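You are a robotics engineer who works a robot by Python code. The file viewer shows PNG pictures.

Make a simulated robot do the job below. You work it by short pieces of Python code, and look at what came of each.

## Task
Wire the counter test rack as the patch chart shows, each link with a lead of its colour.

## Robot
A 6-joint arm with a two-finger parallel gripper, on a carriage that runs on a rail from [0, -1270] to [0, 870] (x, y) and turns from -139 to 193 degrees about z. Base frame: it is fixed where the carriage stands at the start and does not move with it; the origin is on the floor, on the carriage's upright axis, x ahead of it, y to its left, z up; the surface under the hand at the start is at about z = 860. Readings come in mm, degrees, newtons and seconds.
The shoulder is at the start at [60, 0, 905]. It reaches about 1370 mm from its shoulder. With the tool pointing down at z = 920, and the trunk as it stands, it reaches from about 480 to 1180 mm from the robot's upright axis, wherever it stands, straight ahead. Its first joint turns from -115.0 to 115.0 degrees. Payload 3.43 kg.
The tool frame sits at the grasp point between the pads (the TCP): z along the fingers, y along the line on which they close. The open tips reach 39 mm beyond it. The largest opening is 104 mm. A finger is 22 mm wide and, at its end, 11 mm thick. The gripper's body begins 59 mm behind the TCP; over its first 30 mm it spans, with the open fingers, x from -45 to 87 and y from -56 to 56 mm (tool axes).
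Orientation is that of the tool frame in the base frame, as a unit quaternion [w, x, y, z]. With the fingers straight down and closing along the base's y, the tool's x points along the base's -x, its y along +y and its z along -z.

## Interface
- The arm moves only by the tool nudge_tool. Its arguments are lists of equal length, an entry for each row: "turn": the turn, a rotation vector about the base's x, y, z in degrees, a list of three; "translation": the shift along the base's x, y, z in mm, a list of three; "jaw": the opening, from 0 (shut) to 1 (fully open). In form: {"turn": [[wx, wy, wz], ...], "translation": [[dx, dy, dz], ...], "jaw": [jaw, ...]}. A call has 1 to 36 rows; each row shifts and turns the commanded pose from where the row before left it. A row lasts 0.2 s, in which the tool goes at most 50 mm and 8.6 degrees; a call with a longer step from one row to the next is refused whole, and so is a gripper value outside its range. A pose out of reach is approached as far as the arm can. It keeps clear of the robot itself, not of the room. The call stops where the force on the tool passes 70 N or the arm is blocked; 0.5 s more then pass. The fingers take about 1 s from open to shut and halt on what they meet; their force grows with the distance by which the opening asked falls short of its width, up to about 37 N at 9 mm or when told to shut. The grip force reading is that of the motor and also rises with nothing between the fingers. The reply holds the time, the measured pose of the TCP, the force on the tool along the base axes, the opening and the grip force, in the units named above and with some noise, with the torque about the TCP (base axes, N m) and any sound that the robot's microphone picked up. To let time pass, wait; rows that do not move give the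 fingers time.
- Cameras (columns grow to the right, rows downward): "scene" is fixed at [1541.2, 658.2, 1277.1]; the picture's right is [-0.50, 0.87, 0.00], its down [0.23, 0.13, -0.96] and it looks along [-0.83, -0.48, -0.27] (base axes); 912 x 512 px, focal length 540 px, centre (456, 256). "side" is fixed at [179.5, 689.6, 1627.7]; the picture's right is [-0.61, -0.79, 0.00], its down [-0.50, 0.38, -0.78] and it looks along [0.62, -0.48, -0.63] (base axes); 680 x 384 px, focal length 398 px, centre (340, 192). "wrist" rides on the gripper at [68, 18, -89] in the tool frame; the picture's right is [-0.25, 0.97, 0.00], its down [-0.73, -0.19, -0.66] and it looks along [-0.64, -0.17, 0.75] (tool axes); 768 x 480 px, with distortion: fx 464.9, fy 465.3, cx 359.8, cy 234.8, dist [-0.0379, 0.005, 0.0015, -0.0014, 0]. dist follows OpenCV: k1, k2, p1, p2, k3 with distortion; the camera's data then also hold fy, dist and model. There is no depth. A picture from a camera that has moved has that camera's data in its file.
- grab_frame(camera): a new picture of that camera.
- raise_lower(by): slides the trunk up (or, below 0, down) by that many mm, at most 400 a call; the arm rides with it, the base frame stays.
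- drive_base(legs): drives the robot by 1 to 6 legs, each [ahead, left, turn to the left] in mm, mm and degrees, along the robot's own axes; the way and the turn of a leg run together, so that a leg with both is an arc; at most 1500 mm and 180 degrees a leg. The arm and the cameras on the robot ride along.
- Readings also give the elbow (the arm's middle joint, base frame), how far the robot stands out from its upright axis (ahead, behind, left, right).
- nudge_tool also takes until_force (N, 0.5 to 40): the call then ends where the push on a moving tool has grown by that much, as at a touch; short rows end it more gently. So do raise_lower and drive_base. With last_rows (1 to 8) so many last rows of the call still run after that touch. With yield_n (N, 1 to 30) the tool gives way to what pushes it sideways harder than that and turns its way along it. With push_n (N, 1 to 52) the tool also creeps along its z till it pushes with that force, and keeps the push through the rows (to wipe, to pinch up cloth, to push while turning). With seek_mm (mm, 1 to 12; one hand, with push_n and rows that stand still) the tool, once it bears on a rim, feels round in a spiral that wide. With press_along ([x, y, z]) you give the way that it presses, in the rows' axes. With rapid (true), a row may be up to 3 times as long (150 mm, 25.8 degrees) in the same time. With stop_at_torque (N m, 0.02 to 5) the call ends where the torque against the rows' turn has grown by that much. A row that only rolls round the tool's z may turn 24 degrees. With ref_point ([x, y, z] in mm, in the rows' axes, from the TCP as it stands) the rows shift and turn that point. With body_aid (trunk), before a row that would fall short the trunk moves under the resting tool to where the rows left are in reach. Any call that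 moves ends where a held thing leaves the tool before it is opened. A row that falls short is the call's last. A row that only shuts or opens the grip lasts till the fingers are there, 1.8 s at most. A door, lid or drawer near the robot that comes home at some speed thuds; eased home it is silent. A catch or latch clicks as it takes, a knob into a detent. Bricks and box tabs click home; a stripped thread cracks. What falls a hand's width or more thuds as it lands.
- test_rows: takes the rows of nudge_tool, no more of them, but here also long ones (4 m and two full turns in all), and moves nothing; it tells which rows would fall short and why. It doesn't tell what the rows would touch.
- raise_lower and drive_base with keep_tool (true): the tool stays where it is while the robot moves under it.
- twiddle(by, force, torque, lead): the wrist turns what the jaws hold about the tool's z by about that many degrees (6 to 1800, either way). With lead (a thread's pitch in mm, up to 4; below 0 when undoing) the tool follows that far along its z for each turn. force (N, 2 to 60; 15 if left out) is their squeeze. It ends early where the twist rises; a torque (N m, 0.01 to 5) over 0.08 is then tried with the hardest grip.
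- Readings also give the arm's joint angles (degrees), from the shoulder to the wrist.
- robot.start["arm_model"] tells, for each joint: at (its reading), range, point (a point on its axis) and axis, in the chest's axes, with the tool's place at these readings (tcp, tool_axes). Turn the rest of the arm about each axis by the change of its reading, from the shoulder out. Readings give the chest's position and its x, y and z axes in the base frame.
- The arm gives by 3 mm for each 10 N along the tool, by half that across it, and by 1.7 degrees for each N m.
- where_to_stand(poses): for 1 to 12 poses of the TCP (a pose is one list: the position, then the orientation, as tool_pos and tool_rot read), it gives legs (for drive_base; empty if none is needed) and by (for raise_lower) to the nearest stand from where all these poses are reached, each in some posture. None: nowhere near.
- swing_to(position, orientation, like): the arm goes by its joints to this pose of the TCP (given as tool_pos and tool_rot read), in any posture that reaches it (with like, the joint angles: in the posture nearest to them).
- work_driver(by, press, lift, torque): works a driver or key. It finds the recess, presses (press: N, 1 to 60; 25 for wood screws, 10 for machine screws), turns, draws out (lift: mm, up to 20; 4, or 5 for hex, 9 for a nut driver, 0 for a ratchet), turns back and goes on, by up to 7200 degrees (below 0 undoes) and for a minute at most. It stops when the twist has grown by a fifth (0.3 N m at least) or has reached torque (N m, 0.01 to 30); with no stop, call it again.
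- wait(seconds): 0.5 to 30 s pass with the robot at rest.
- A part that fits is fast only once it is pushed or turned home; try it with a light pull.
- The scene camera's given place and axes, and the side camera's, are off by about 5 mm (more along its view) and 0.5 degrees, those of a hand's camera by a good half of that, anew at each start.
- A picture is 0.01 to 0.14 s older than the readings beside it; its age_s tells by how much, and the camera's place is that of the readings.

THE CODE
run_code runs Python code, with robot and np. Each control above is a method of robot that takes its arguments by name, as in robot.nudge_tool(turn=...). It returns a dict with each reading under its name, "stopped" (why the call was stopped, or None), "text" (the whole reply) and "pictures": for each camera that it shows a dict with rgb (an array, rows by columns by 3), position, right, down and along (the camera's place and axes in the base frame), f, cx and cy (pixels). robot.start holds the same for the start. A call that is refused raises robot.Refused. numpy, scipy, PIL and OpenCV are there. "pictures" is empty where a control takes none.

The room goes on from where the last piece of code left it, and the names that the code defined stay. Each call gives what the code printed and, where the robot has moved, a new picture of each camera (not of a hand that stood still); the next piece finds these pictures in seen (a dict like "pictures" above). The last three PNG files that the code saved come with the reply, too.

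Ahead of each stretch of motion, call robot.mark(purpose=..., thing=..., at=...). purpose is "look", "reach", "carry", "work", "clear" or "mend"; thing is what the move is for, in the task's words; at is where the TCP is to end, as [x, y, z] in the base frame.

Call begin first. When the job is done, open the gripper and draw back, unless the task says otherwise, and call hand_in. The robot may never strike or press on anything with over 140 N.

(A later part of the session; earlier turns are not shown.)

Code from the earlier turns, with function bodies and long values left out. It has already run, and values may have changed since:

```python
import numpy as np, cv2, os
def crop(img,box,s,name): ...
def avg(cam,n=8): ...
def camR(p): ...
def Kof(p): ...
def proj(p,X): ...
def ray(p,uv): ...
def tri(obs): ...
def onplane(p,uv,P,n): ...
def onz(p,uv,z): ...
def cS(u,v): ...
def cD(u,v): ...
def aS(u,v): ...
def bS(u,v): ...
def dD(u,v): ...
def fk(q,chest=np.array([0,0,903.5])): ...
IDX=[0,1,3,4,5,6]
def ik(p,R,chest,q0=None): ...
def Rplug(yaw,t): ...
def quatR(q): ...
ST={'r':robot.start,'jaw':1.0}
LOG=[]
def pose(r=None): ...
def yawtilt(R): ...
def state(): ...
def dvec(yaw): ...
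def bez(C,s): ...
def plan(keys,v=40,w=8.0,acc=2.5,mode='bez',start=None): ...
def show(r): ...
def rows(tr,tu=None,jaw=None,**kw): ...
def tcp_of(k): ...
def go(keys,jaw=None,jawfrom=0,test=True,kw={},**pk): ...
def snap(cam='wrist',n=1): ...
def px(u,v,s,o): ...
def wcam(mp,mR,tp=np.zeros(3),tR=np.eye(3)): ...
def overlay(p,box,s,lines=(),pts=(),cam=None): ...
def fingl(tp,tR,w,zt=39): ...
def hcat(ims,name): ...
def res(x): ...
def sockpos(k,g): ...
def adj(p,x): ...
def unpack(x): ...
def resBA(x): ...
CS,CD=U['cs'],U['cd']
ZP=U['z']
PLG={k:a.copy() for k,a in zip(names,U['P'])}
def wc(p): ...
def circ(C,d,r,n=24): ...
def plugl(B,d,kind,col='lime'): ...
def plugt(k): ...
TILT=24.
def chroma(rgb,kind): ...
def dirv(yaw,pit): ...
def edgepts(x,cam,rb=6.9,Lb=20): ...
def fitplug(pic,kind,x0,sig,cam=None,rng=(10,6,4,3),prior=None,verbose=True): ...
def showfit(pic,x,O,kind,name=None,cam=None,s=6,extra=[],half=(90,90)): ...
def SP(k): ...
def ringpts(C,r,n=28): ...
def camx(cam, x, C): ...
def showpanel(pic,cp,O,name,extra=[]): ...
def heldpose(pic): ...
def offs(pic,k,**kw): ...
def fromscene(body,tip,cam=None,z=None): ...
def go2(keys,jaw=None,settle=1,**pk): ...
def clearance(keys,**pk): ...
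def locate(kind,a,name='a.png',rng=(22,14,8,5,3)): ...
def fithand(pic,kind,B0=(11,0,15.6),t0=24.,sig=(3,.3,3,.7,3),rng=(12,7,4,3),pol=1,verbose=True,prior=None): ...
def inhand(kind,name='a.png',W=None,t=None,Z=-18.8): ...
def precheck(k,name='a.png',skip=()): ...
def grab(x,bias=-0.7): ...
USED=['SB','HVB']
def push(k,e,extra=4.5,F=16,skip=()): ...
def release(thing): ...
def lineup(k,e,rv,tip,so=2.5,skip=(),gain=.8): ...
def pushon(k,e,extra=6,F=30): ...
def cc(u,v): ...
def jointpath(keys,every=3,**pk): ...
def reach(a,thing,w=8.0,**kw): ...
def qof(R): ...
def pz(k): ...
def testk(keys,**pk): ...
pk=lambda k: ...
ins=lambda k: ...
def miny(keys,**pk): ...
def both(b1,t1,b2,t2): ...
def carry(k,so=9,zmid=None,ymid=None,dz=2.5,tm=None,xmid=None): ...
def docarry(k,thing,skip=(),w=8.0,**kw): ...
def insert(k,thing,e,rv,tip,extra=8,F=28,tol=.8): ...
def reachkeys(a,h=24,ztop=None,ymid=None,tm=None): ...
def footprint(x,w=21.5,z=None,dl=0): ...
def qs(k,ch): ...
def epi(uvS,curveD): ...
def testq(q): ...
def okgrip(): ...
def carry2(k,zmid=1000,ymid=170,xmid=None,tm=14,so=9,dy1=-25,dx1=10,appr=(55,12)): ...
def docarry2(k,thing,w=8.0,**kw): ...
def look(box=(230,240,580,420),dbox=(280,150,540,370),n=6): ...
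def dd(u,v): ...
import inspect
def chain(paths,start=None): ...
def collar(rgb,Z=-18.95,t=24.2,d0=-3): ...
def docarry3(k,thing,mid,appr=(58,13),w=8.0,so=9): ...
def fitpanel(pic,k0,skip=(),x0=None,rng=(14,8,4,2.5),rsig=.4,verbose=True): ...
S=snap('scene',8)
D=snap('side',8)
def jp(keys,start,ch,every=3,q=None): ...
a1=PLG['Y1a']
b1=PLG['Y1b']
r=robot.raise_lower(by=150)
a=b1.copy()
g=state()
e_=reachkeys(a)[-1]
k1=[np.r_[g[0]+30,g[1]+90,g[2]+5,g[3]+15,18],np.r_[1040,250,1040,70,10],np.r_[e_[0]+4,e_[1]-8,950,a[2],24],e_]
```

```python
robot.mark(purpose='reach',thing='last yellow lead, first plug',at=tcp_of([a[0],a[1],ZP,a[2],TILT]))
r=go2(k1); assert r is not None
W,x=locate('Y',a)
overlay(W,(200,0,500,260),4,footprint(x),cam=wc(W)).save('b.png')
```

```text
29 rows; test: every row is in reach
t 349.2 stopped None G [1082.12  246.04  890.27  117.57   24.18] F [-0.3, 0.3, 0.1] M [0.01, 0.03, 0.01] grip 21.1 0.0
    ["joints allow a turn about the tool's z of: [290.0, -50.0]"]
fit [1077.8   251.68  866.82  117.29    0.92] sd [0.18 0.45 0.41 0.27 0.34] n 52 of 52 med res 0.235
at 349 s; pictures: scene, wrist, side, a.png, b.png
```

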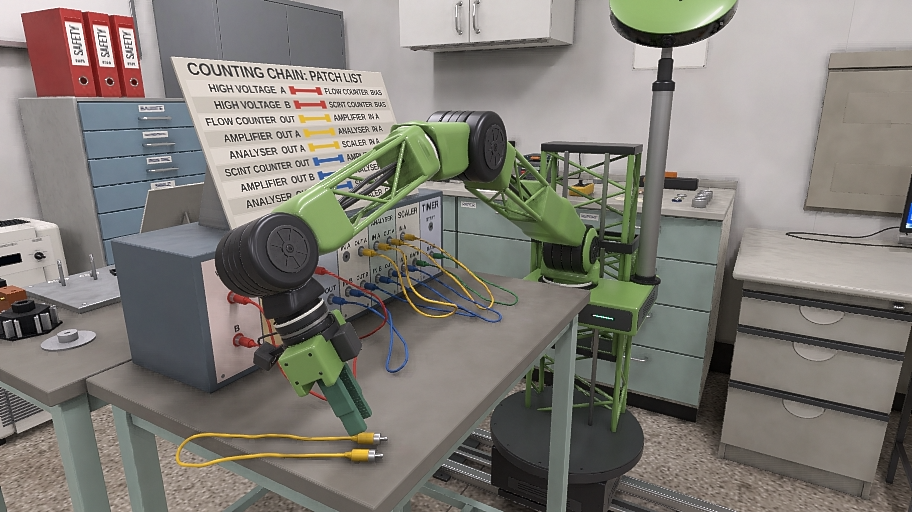

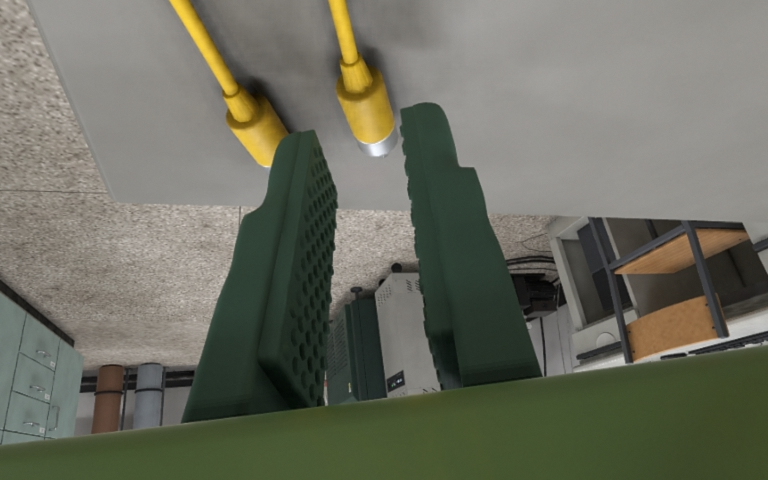

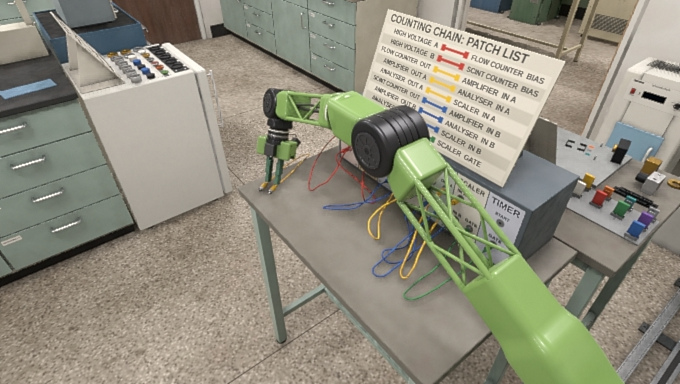

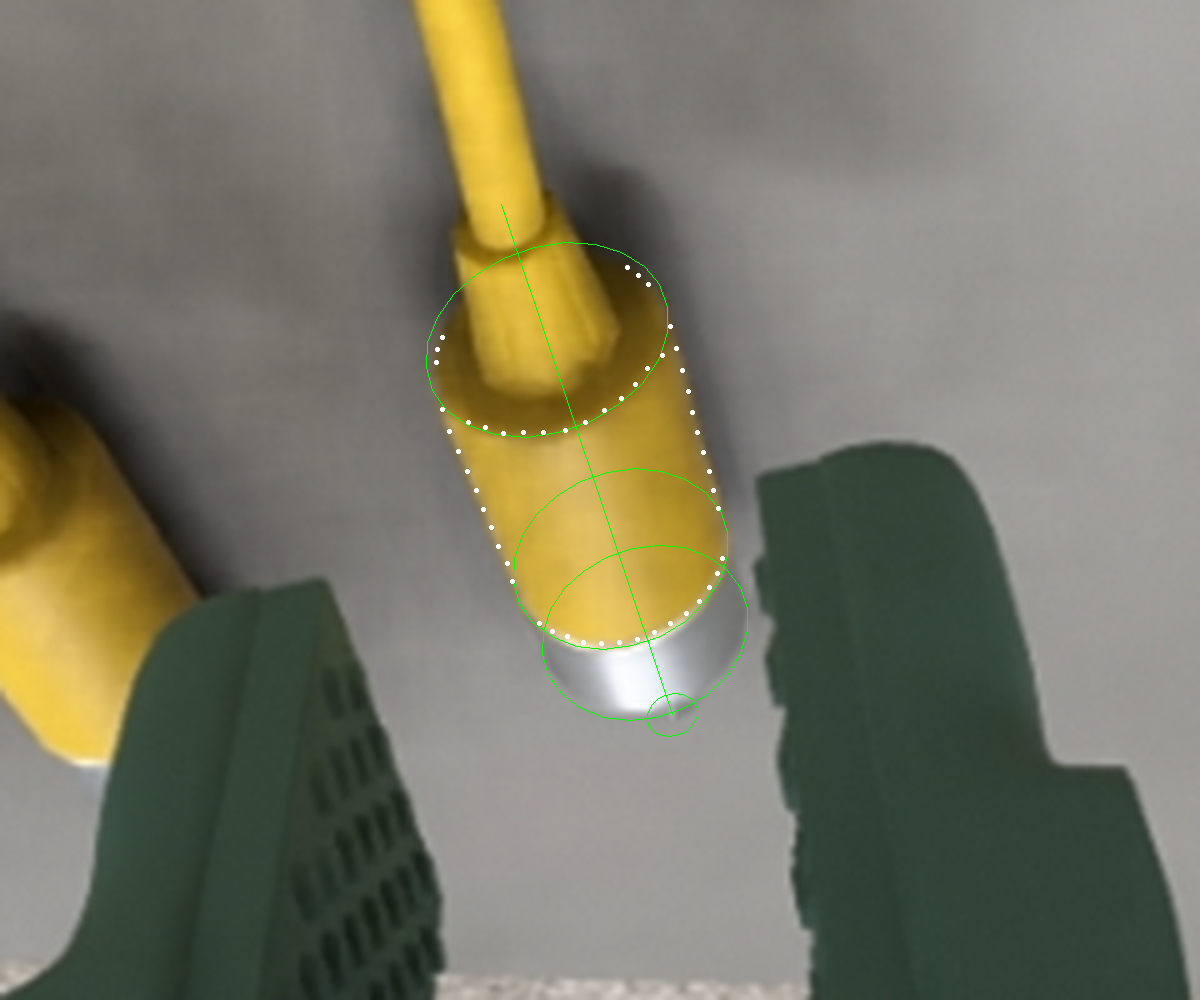

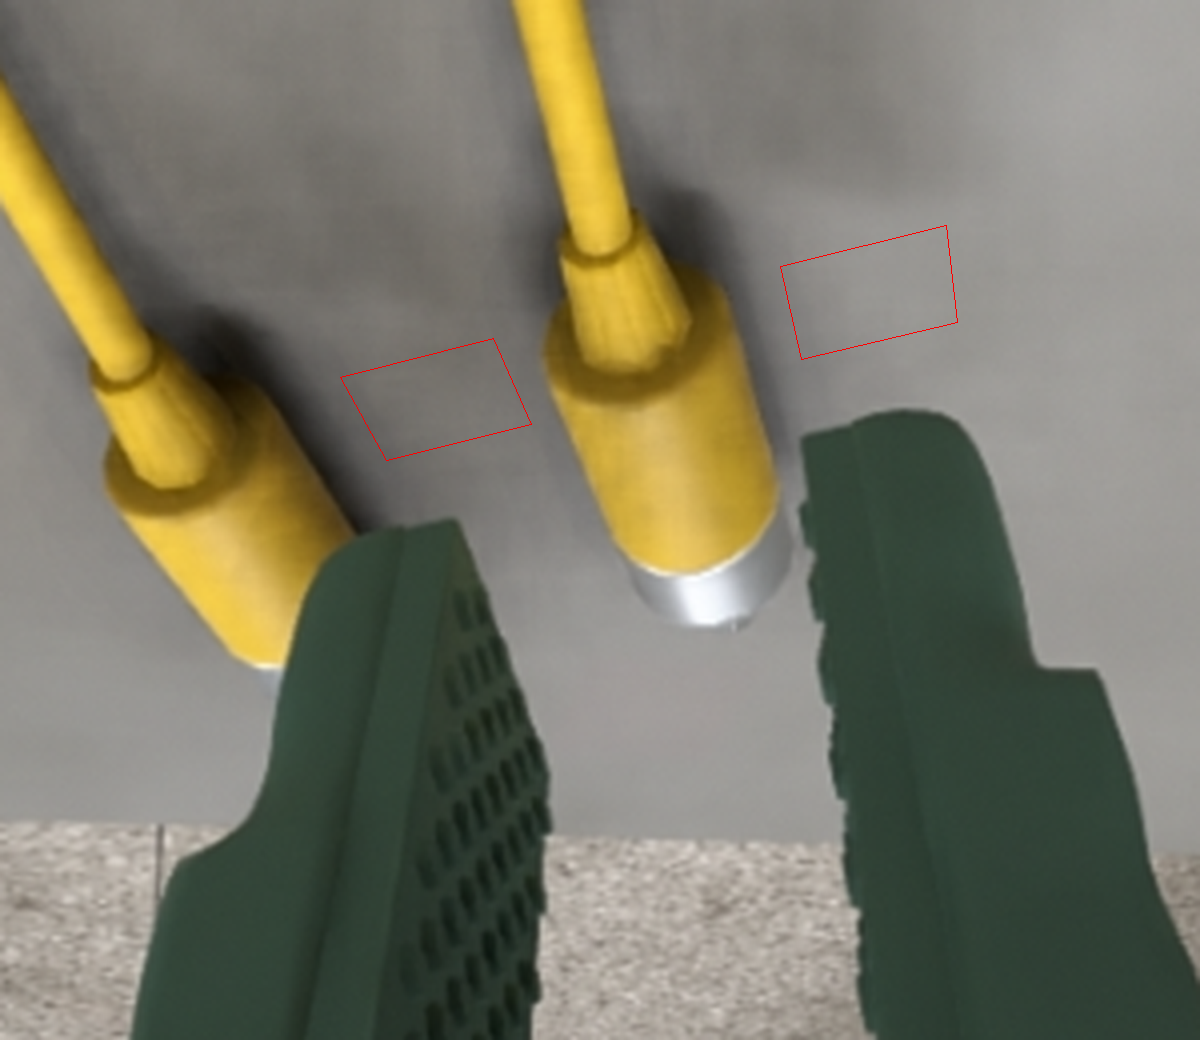

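```python
r=grab(x,bias=-1.1); W=inhand('Y'); assert okgrip()
mid=[[1066,256,975,110,24],[945,235,1055,-10,12],[914,80,1035,-90,24]]
e_=carry('FO')[-1]; ks=[np.array(m,float) for m in mid]+[e_+[0,6,42,0,0],e_]; jointpath(ks,every=2)
W,e,rv,tip=docarry3('FO','last yellow lead, first plug',mid,appr=(6,42))
```

```text
t 352.7 stopped None G [1078.51  250.33  867.77  117.48   24.16] F [0.8, -0.8, 2.0] M [0.02, -0.04, 0.0] grip 14.3 36.9
    ["joints allow a turn about the tool's z of: [290.0, -40.0]", 'a touch in row 9; it went on from row 11']
hand fit: lat 0.11 d -1.53 Z -19.77 yaw 0.57 t 26.27 sd [0.2  0.76 0.75 0.45 1.29] n 24 res 0.33
hand fit: lat -0.13 d -2.16 Z -18.95 yaw 0.02 t 24.37 sd [0.07 0.31 0.17 0.24 0.31] n 24 res 0.69
[ 9.5   0.05 16.52] 24.37 -1.96
0 [1079.  250.  868.] 117.0 [   1.   58.   52.   21.   82. -123.] 0.0 wrist [1118.  176. 1082.]
2 [1072.  251.  896.] 112.0 [   1.   56.   54.   22.   81. -119.] 0.0 wrist [1105.  174. 1110.]
4 [1056.  248.  931.] 97.0 [   1.   51.   61.   24.   73. -106.] 0.0 wrist [1066.  169. 1147.]
6 [1041.  242.  953.] 81.0 [  1.  46.  68.  24.  65. -93.] 0.0 wrist [1031.  167. 1170.]
8 [1027.  234.  970.] 66.0 [  1.  43.  73.  23.  58. -78.] 0.0 wrist [ 998.  168. 1188.]
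10 [1014.  225.  983.] 50.0 [  1.  40.  77.  20.  52. -63.] 0.0 wrist [ 969.  170. 1202.]
12 [1001.  214.  994.] 35.0 [  1.  38.  81.  16.  46. -45.] 0.0 wrist [ 944.  174. 1213.]
14 [ 988.  201. 1002.] 19.0 [  1.  36.  84.  10.  42. -26.] 0.0 wrist [ 924.  179. 1221.]
16 [ 976.  187. 1008.] 4.0 [ 0. 34. 86.  2. 40. -6.] 0.0 wrist [ 909.  183. 1227.]
18 [ 965.  171. 1012.] -12.0 [ 0. 33. 87. -6. 40. 15.] 0.0 wrist [ 898.  185. 1231.]
20 [ 954.  154. 1013.] -27.0 [  0.  33.  88. -14.  42.  36.] 0.0 wrist [ 892.  186. 1232.]
22 [ 944.  134. 1011.] -43.0 [  0.  33.  88. -20.  45.  55.] 0.0 wrist [ 892.  182. 1230.]
24 [ 935.  110. 1006.] -58.0 [  1.  33.  88. -24.  49.  72.] 0.0 wrist [ 896.  174. 1223.]
26 [927.  83. 993.] -74.0 [  2.  35.  87. -27.  54.  87.] 0.0 wrist [ 905.  158. 1209.]
28 [922.  44. 956.] -89.0 [  4.  37.  87. -29.  57. 101.] 0.0 wrist [ 920.  128. 1169.]
30 [922.  33. 927.] -90.0 [  5.  39.  88. -30.  55. 103.] 0.0 wrist [ 922.  119. 1140.]
[101. 101.  99.  97.  94.  93.  92.  92.  93.  94.  95.  97.  99. 102. 104. 106. 108. 109. 110. 108. 101.  95.  89.  83.  76.  66.  54.  39.  20.  12.  10.]
30 rows; test: every row is in reach
t 359.2 stopped None G [922.25  35.76 926.26 -90.21  24.26] F [0.9, -0.5, -0.1] M [-0.01, 0.01, -0.01] grip 14.3 37.2
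    ['mean force: [-0.01, 0.06, -0.29]', "joints allow a turn about the tool's z of: [70.0, -270.0]"]
cmd [922.11  33.4  926.61 -90.    24.37]
panel [ 0.68  0.76  1.34  0.03 -0.02 -0.11] sd [0.05 0.08 0.05] FO:8/0.12 SO:18/0.13 AIB:19/0.09 s0-:14/0.19 s1+:14/0.24 s2-:14/0.24 s2+:14/0.13 s3+:14/0.13
tip to socket [  0.69 -10.61  -0.73] turn [-0.08  0.    0.1 ]
cam in tool [ 67.52  15.95 -88.84]
at 360 s; pictures: scene, wrist, side, a.png, b.png
```

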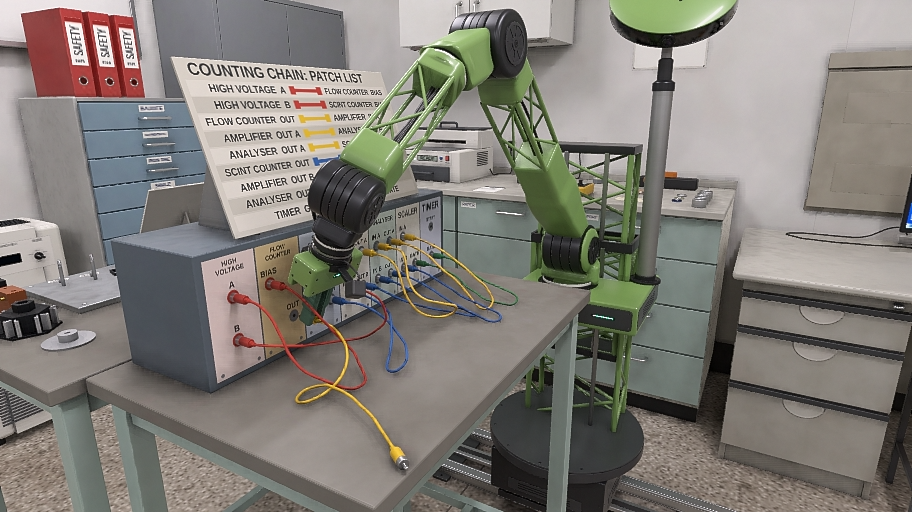

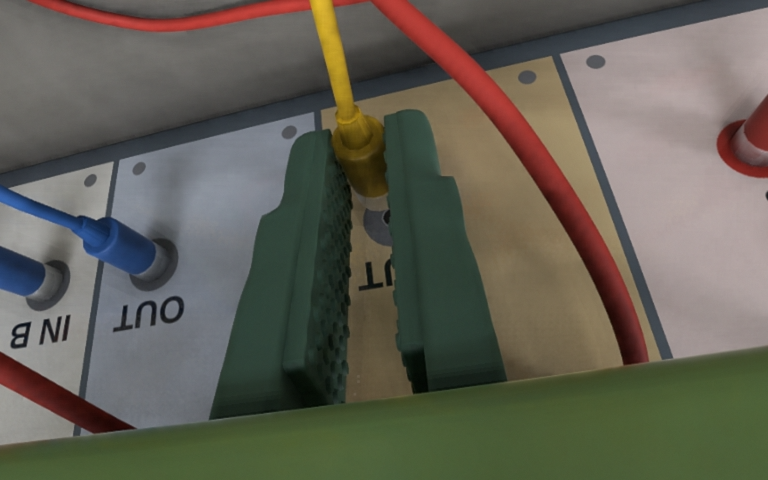

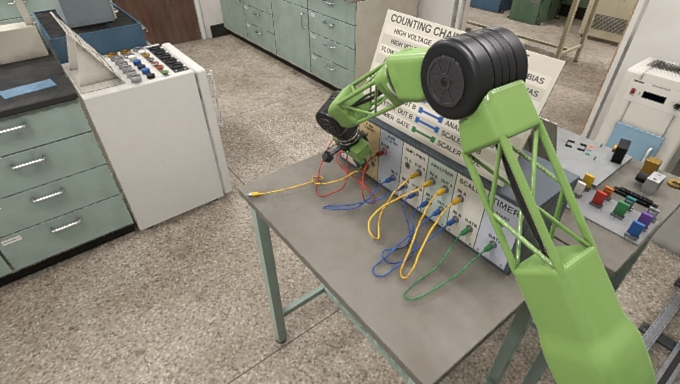

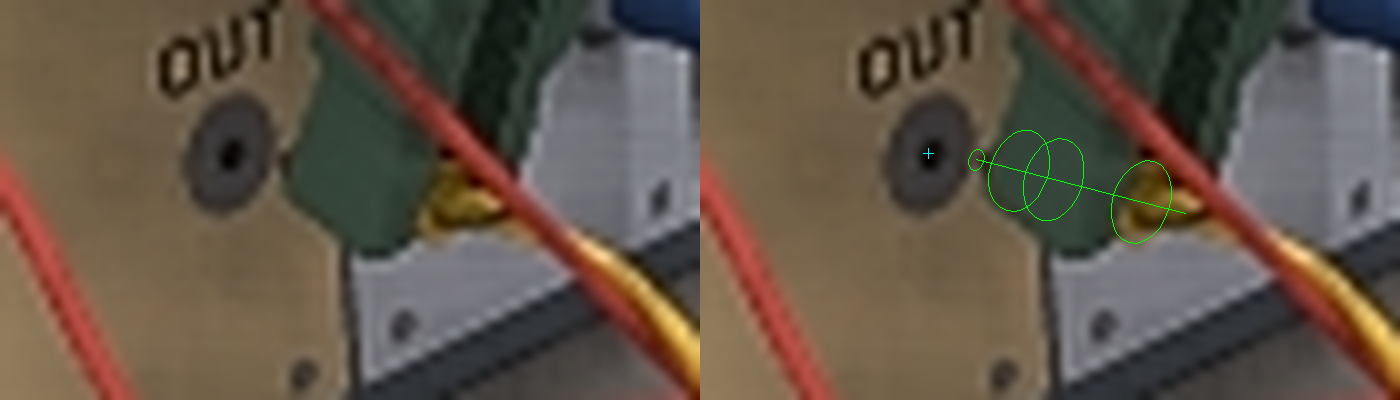

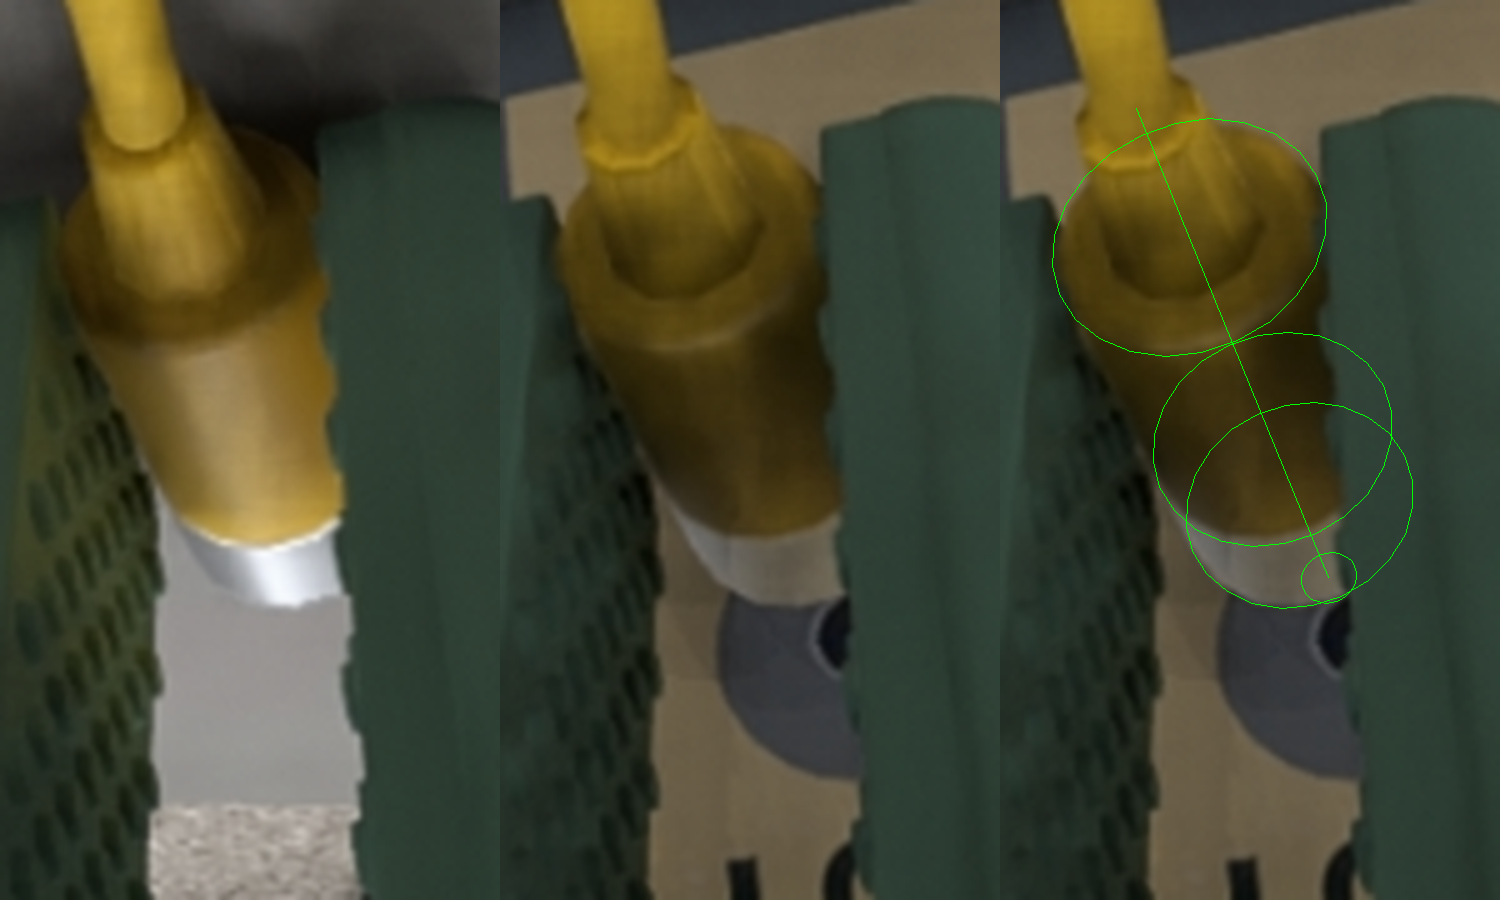

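```python
W,e,rv,tip=insert('FO','last yellow lead, first plug',e,rv,tip,extra=7,F=26)
```

```text
t 360.7 stopped None G [921.75  27.76 925.36 -90.21  24.26] F [0.1, 0.1, -0.2] M [0.0, -0.01, -0.01] grip 14.3 36.8
    ['mean force: [0.11, 0.42, -0.12]', "joints allow a turn about the tool's z of: [70.0, -270.0]"]
panel [-0.07  0.8   2.3   0.07 -0.03 -0.12] sd [0.04 0.07 0.05] FO:9/0.15 SO:18/0.13 AIB:19/0.13 s0-:14/0.23 s1+:14/0.24 s2-:14/0.13 s2+:14/0.13 s3+:14/0.14
tip to socket [ 0.44 -2.57  1.13] turn [-0.04 -0.    0.09]
   asked [ 0.55 -7.11 -0.59] got [ 0.25 -8.04 -1.86]
t 363.1 stopped None G [922.36  14.94 926.01 -90.35  23.42] F [-4.2, 21.6, -1.6] M [0.51, 0.07, -0.13] grip 14.3 36.6
    ["joints allow a turn about the tool's z of: [70.0, -270.0]", 'heard: snap']
panel [-0.06  0.8   1.44  0.11  0.02 -0.19] sd [0.06 0.07 0.05] FO:5/0.24 SO:18/0.13 AIB:12/0.14 s0-:14/0.26 s1-:6/0.19 s2-:14/0.13 s2+:14/0.31 s3+:14/0.13
tip to socket [-0.06 10.25  0.2 ] turn [-0.85  0.    0.17]
overshoot 6.745335862051409
at 363 s; pictures: scene, wrist, side, b.png
```

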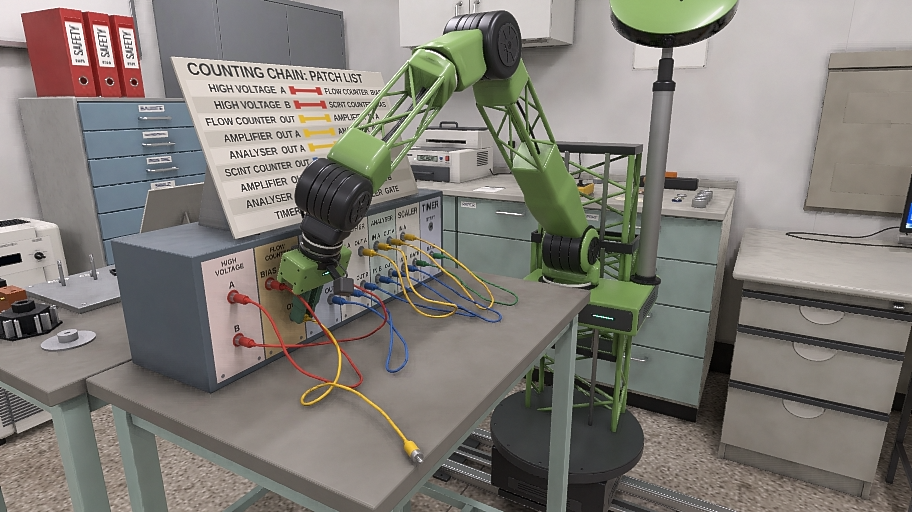

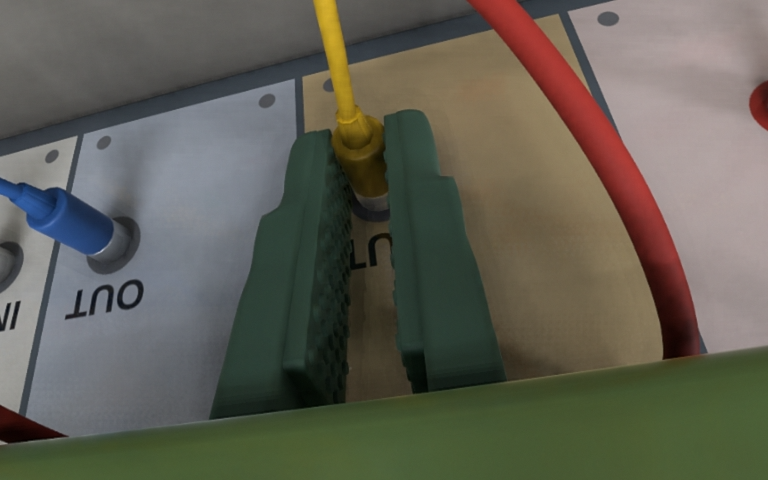

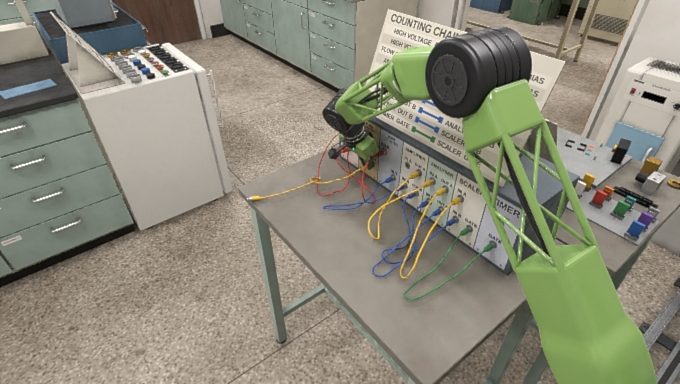

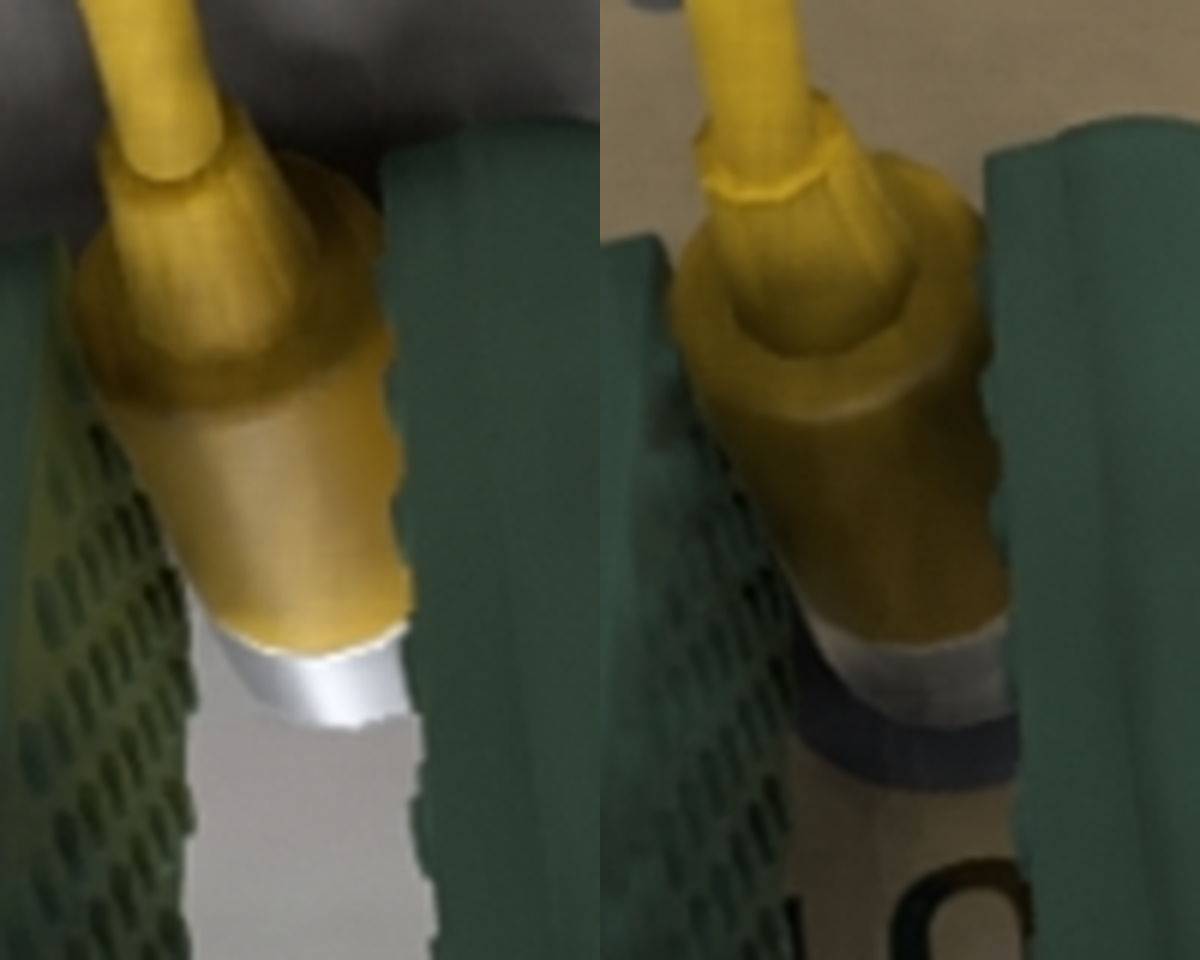

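```python
USED.append('FO'); r=release('last yellow lead, first plug')
S=snap('scene',2); D=snap('side',2)
overlay(S,(270,350,450,490),7).save('c.png'); overlay(D,(235,150,365,220),10).save('d.png')
```

```text
t 364.3 stopped None G [923.56  12.82 926.87 -90.29  24.08] F [0.0, 0.3, -0.8] M [0.01, -0.02, 0.0] grip 21.4 0.2
    ["joints allow a turn about the tool's z of: [70.0, -270.0]"]
at 364 s; pictures: scene, wrist, side, c.png, d.png
```

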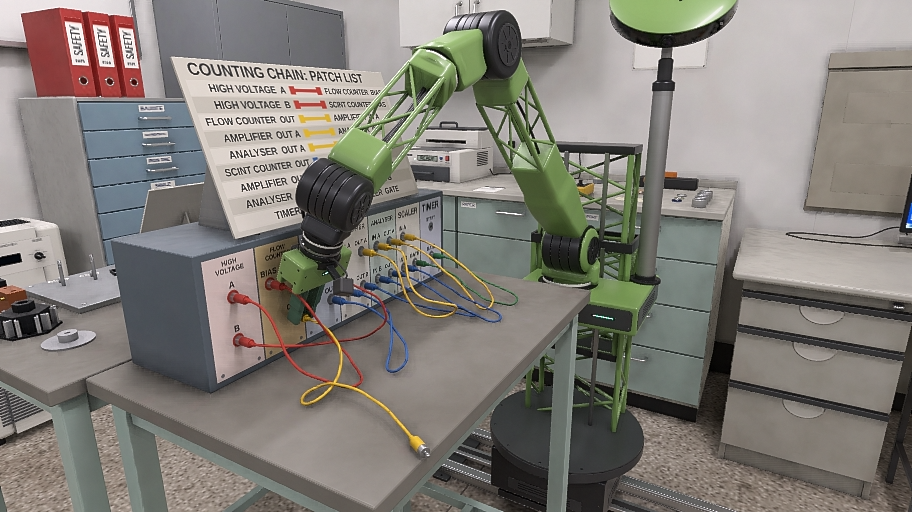

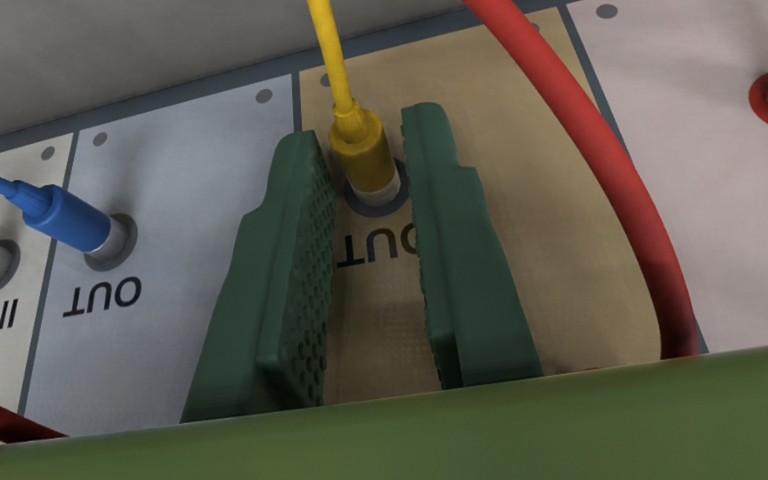

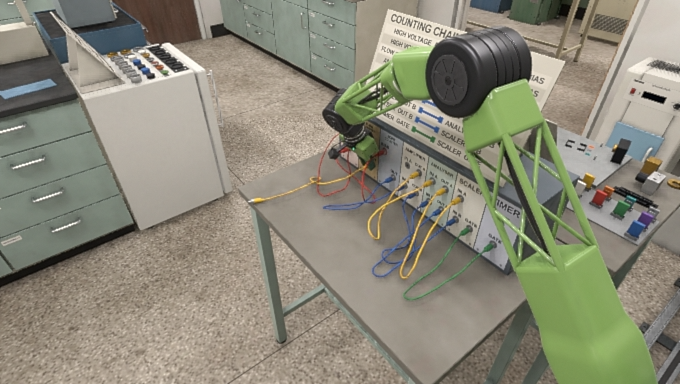

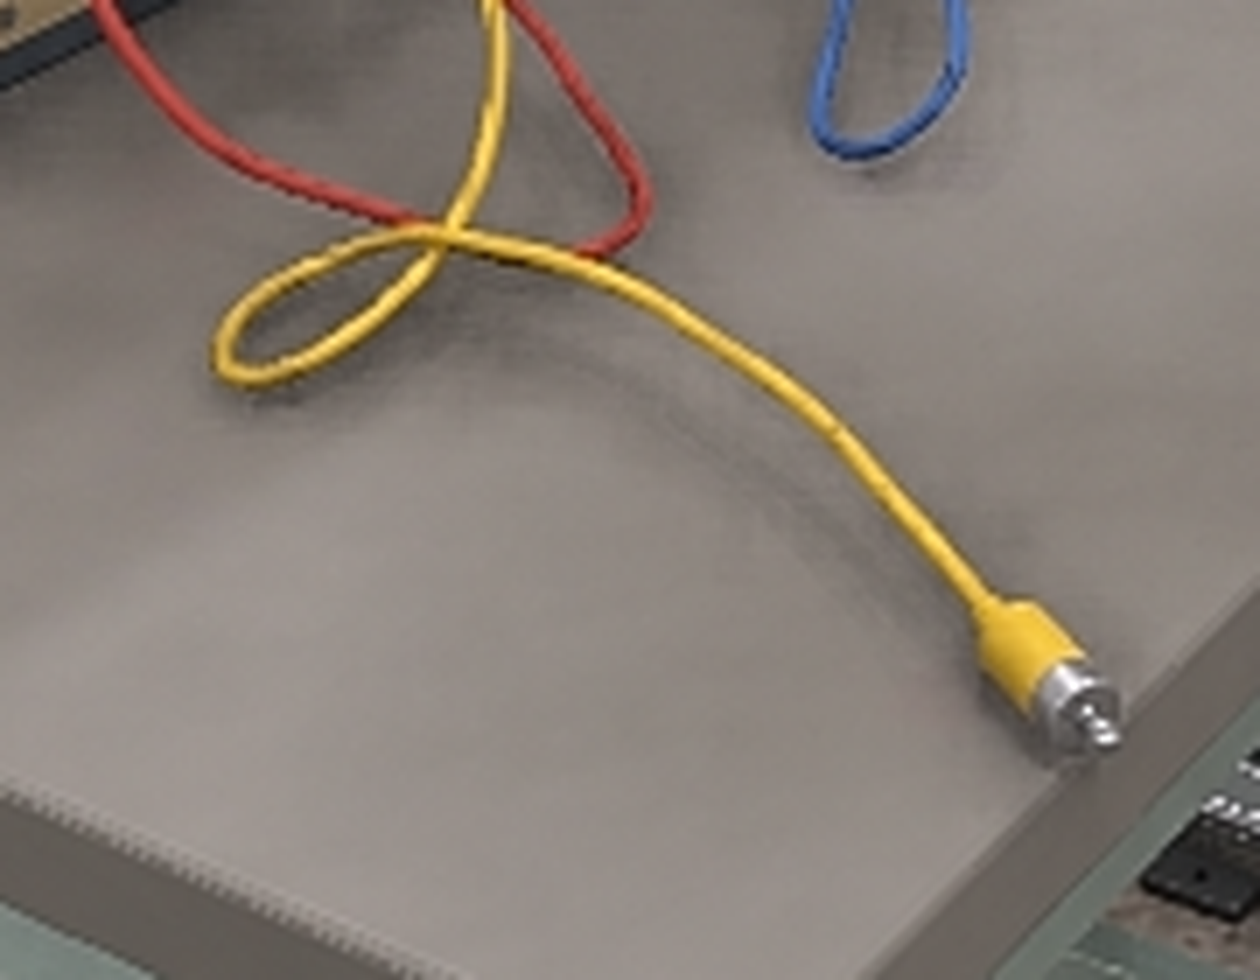

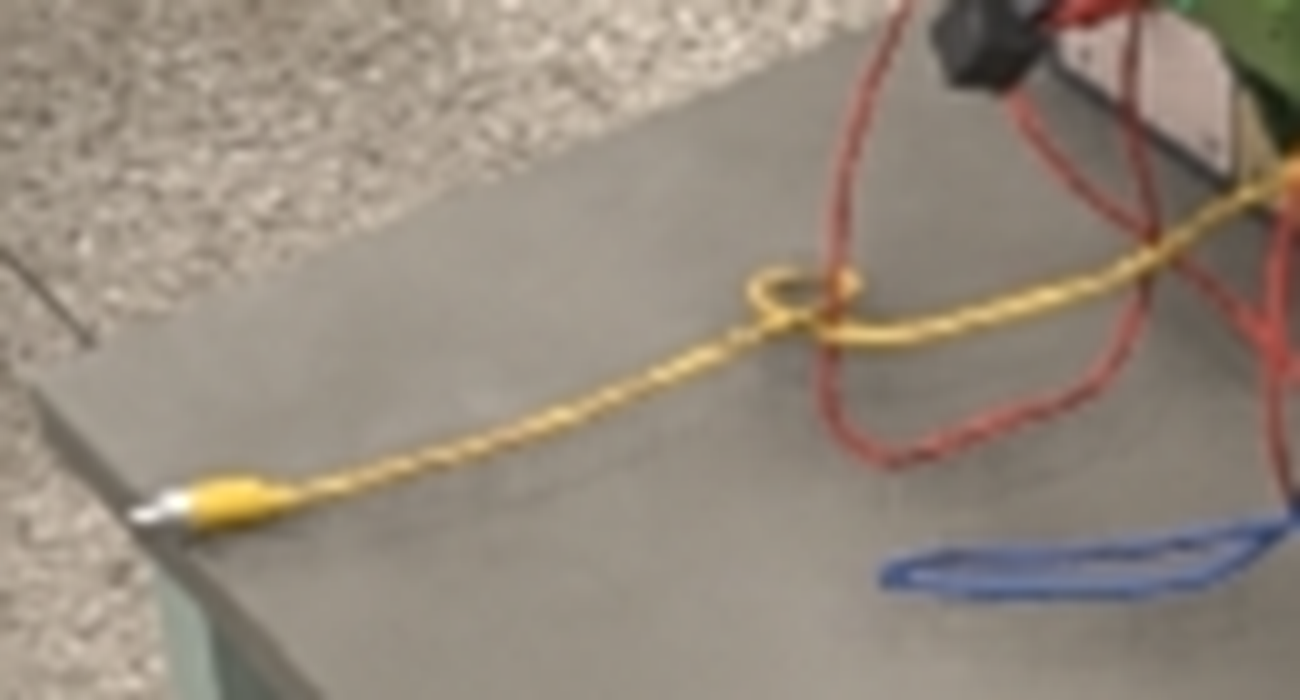

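```python
S2=snap('scene',2); D2=snap('side',2)
hcat([overlay(S,(390,410,460,470),10),overlay(S2,(390,410,460,470),10)],'c.png')
hcat([overlay(D,(240,185,290,220),14),overlay(D2,(240,185,290,220),14)],'d.png')
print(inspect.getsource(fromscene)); print(cc, cc(0,0), cc(4,4), dd(0,0))
```

```text
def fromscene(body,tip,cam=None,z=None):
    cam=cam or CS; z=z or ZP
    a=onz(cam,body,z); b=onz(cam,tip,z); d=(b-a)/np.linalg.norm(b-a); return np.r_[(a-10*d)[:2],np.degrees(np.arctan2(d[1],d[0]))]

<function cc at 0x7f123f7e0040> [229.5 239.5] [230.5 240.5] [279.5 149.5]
at 364 s; pictures: c.png, d.png
```

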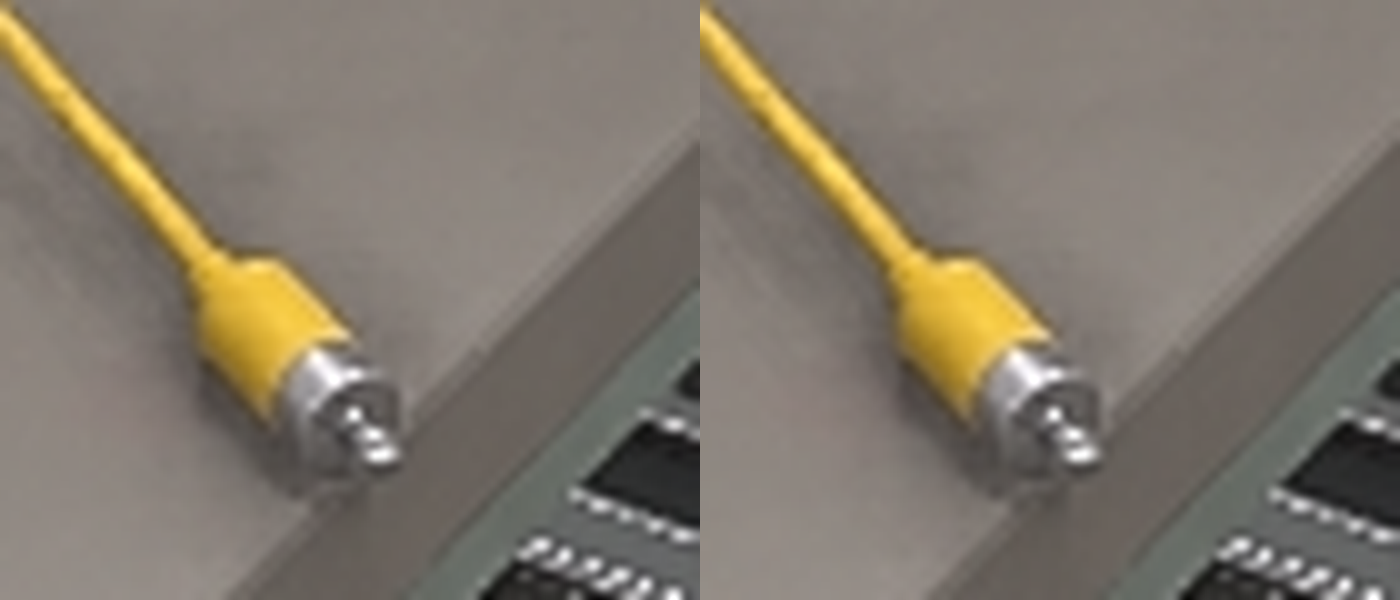

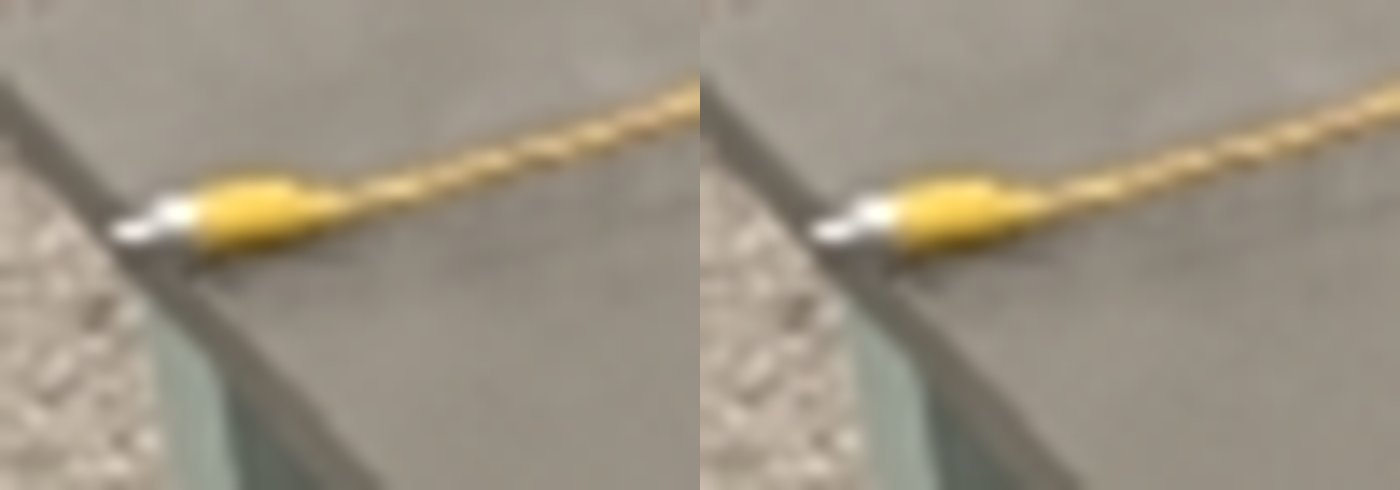

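```python
a_1=fromscene(np.array([416.7,443.3]),np.array([427.5,454.5])); a_2=fromscene(np.array([257.2,199.9]),np.array([247.5,201.4]),CD); print(a_1,a_2)
print(tri([(CS,np.array([416.7,443.3])),(CD,np.array([257.2,199.9]))]),tri([(CS,np.array([427.5,454.5])),(CD,np.array([247.5,201.4]))]))
S=snap('scene',8); D=snap('side',10)
overlay(S,(240,290,390,420),8).save('c.png'); overlay(D,(295,135,385,205),14).save('d.png')
```

```text
[1047.69  315.37   62.91] [1048.26  317.56   65.74]
(array([1052.93,  325.66,  866.  ]), [0.81, 0.33]) (array([1065.51,  350.66,  865.98]), [1.77, 0.71])
at 364 s; pictures: c.png, d.png
```

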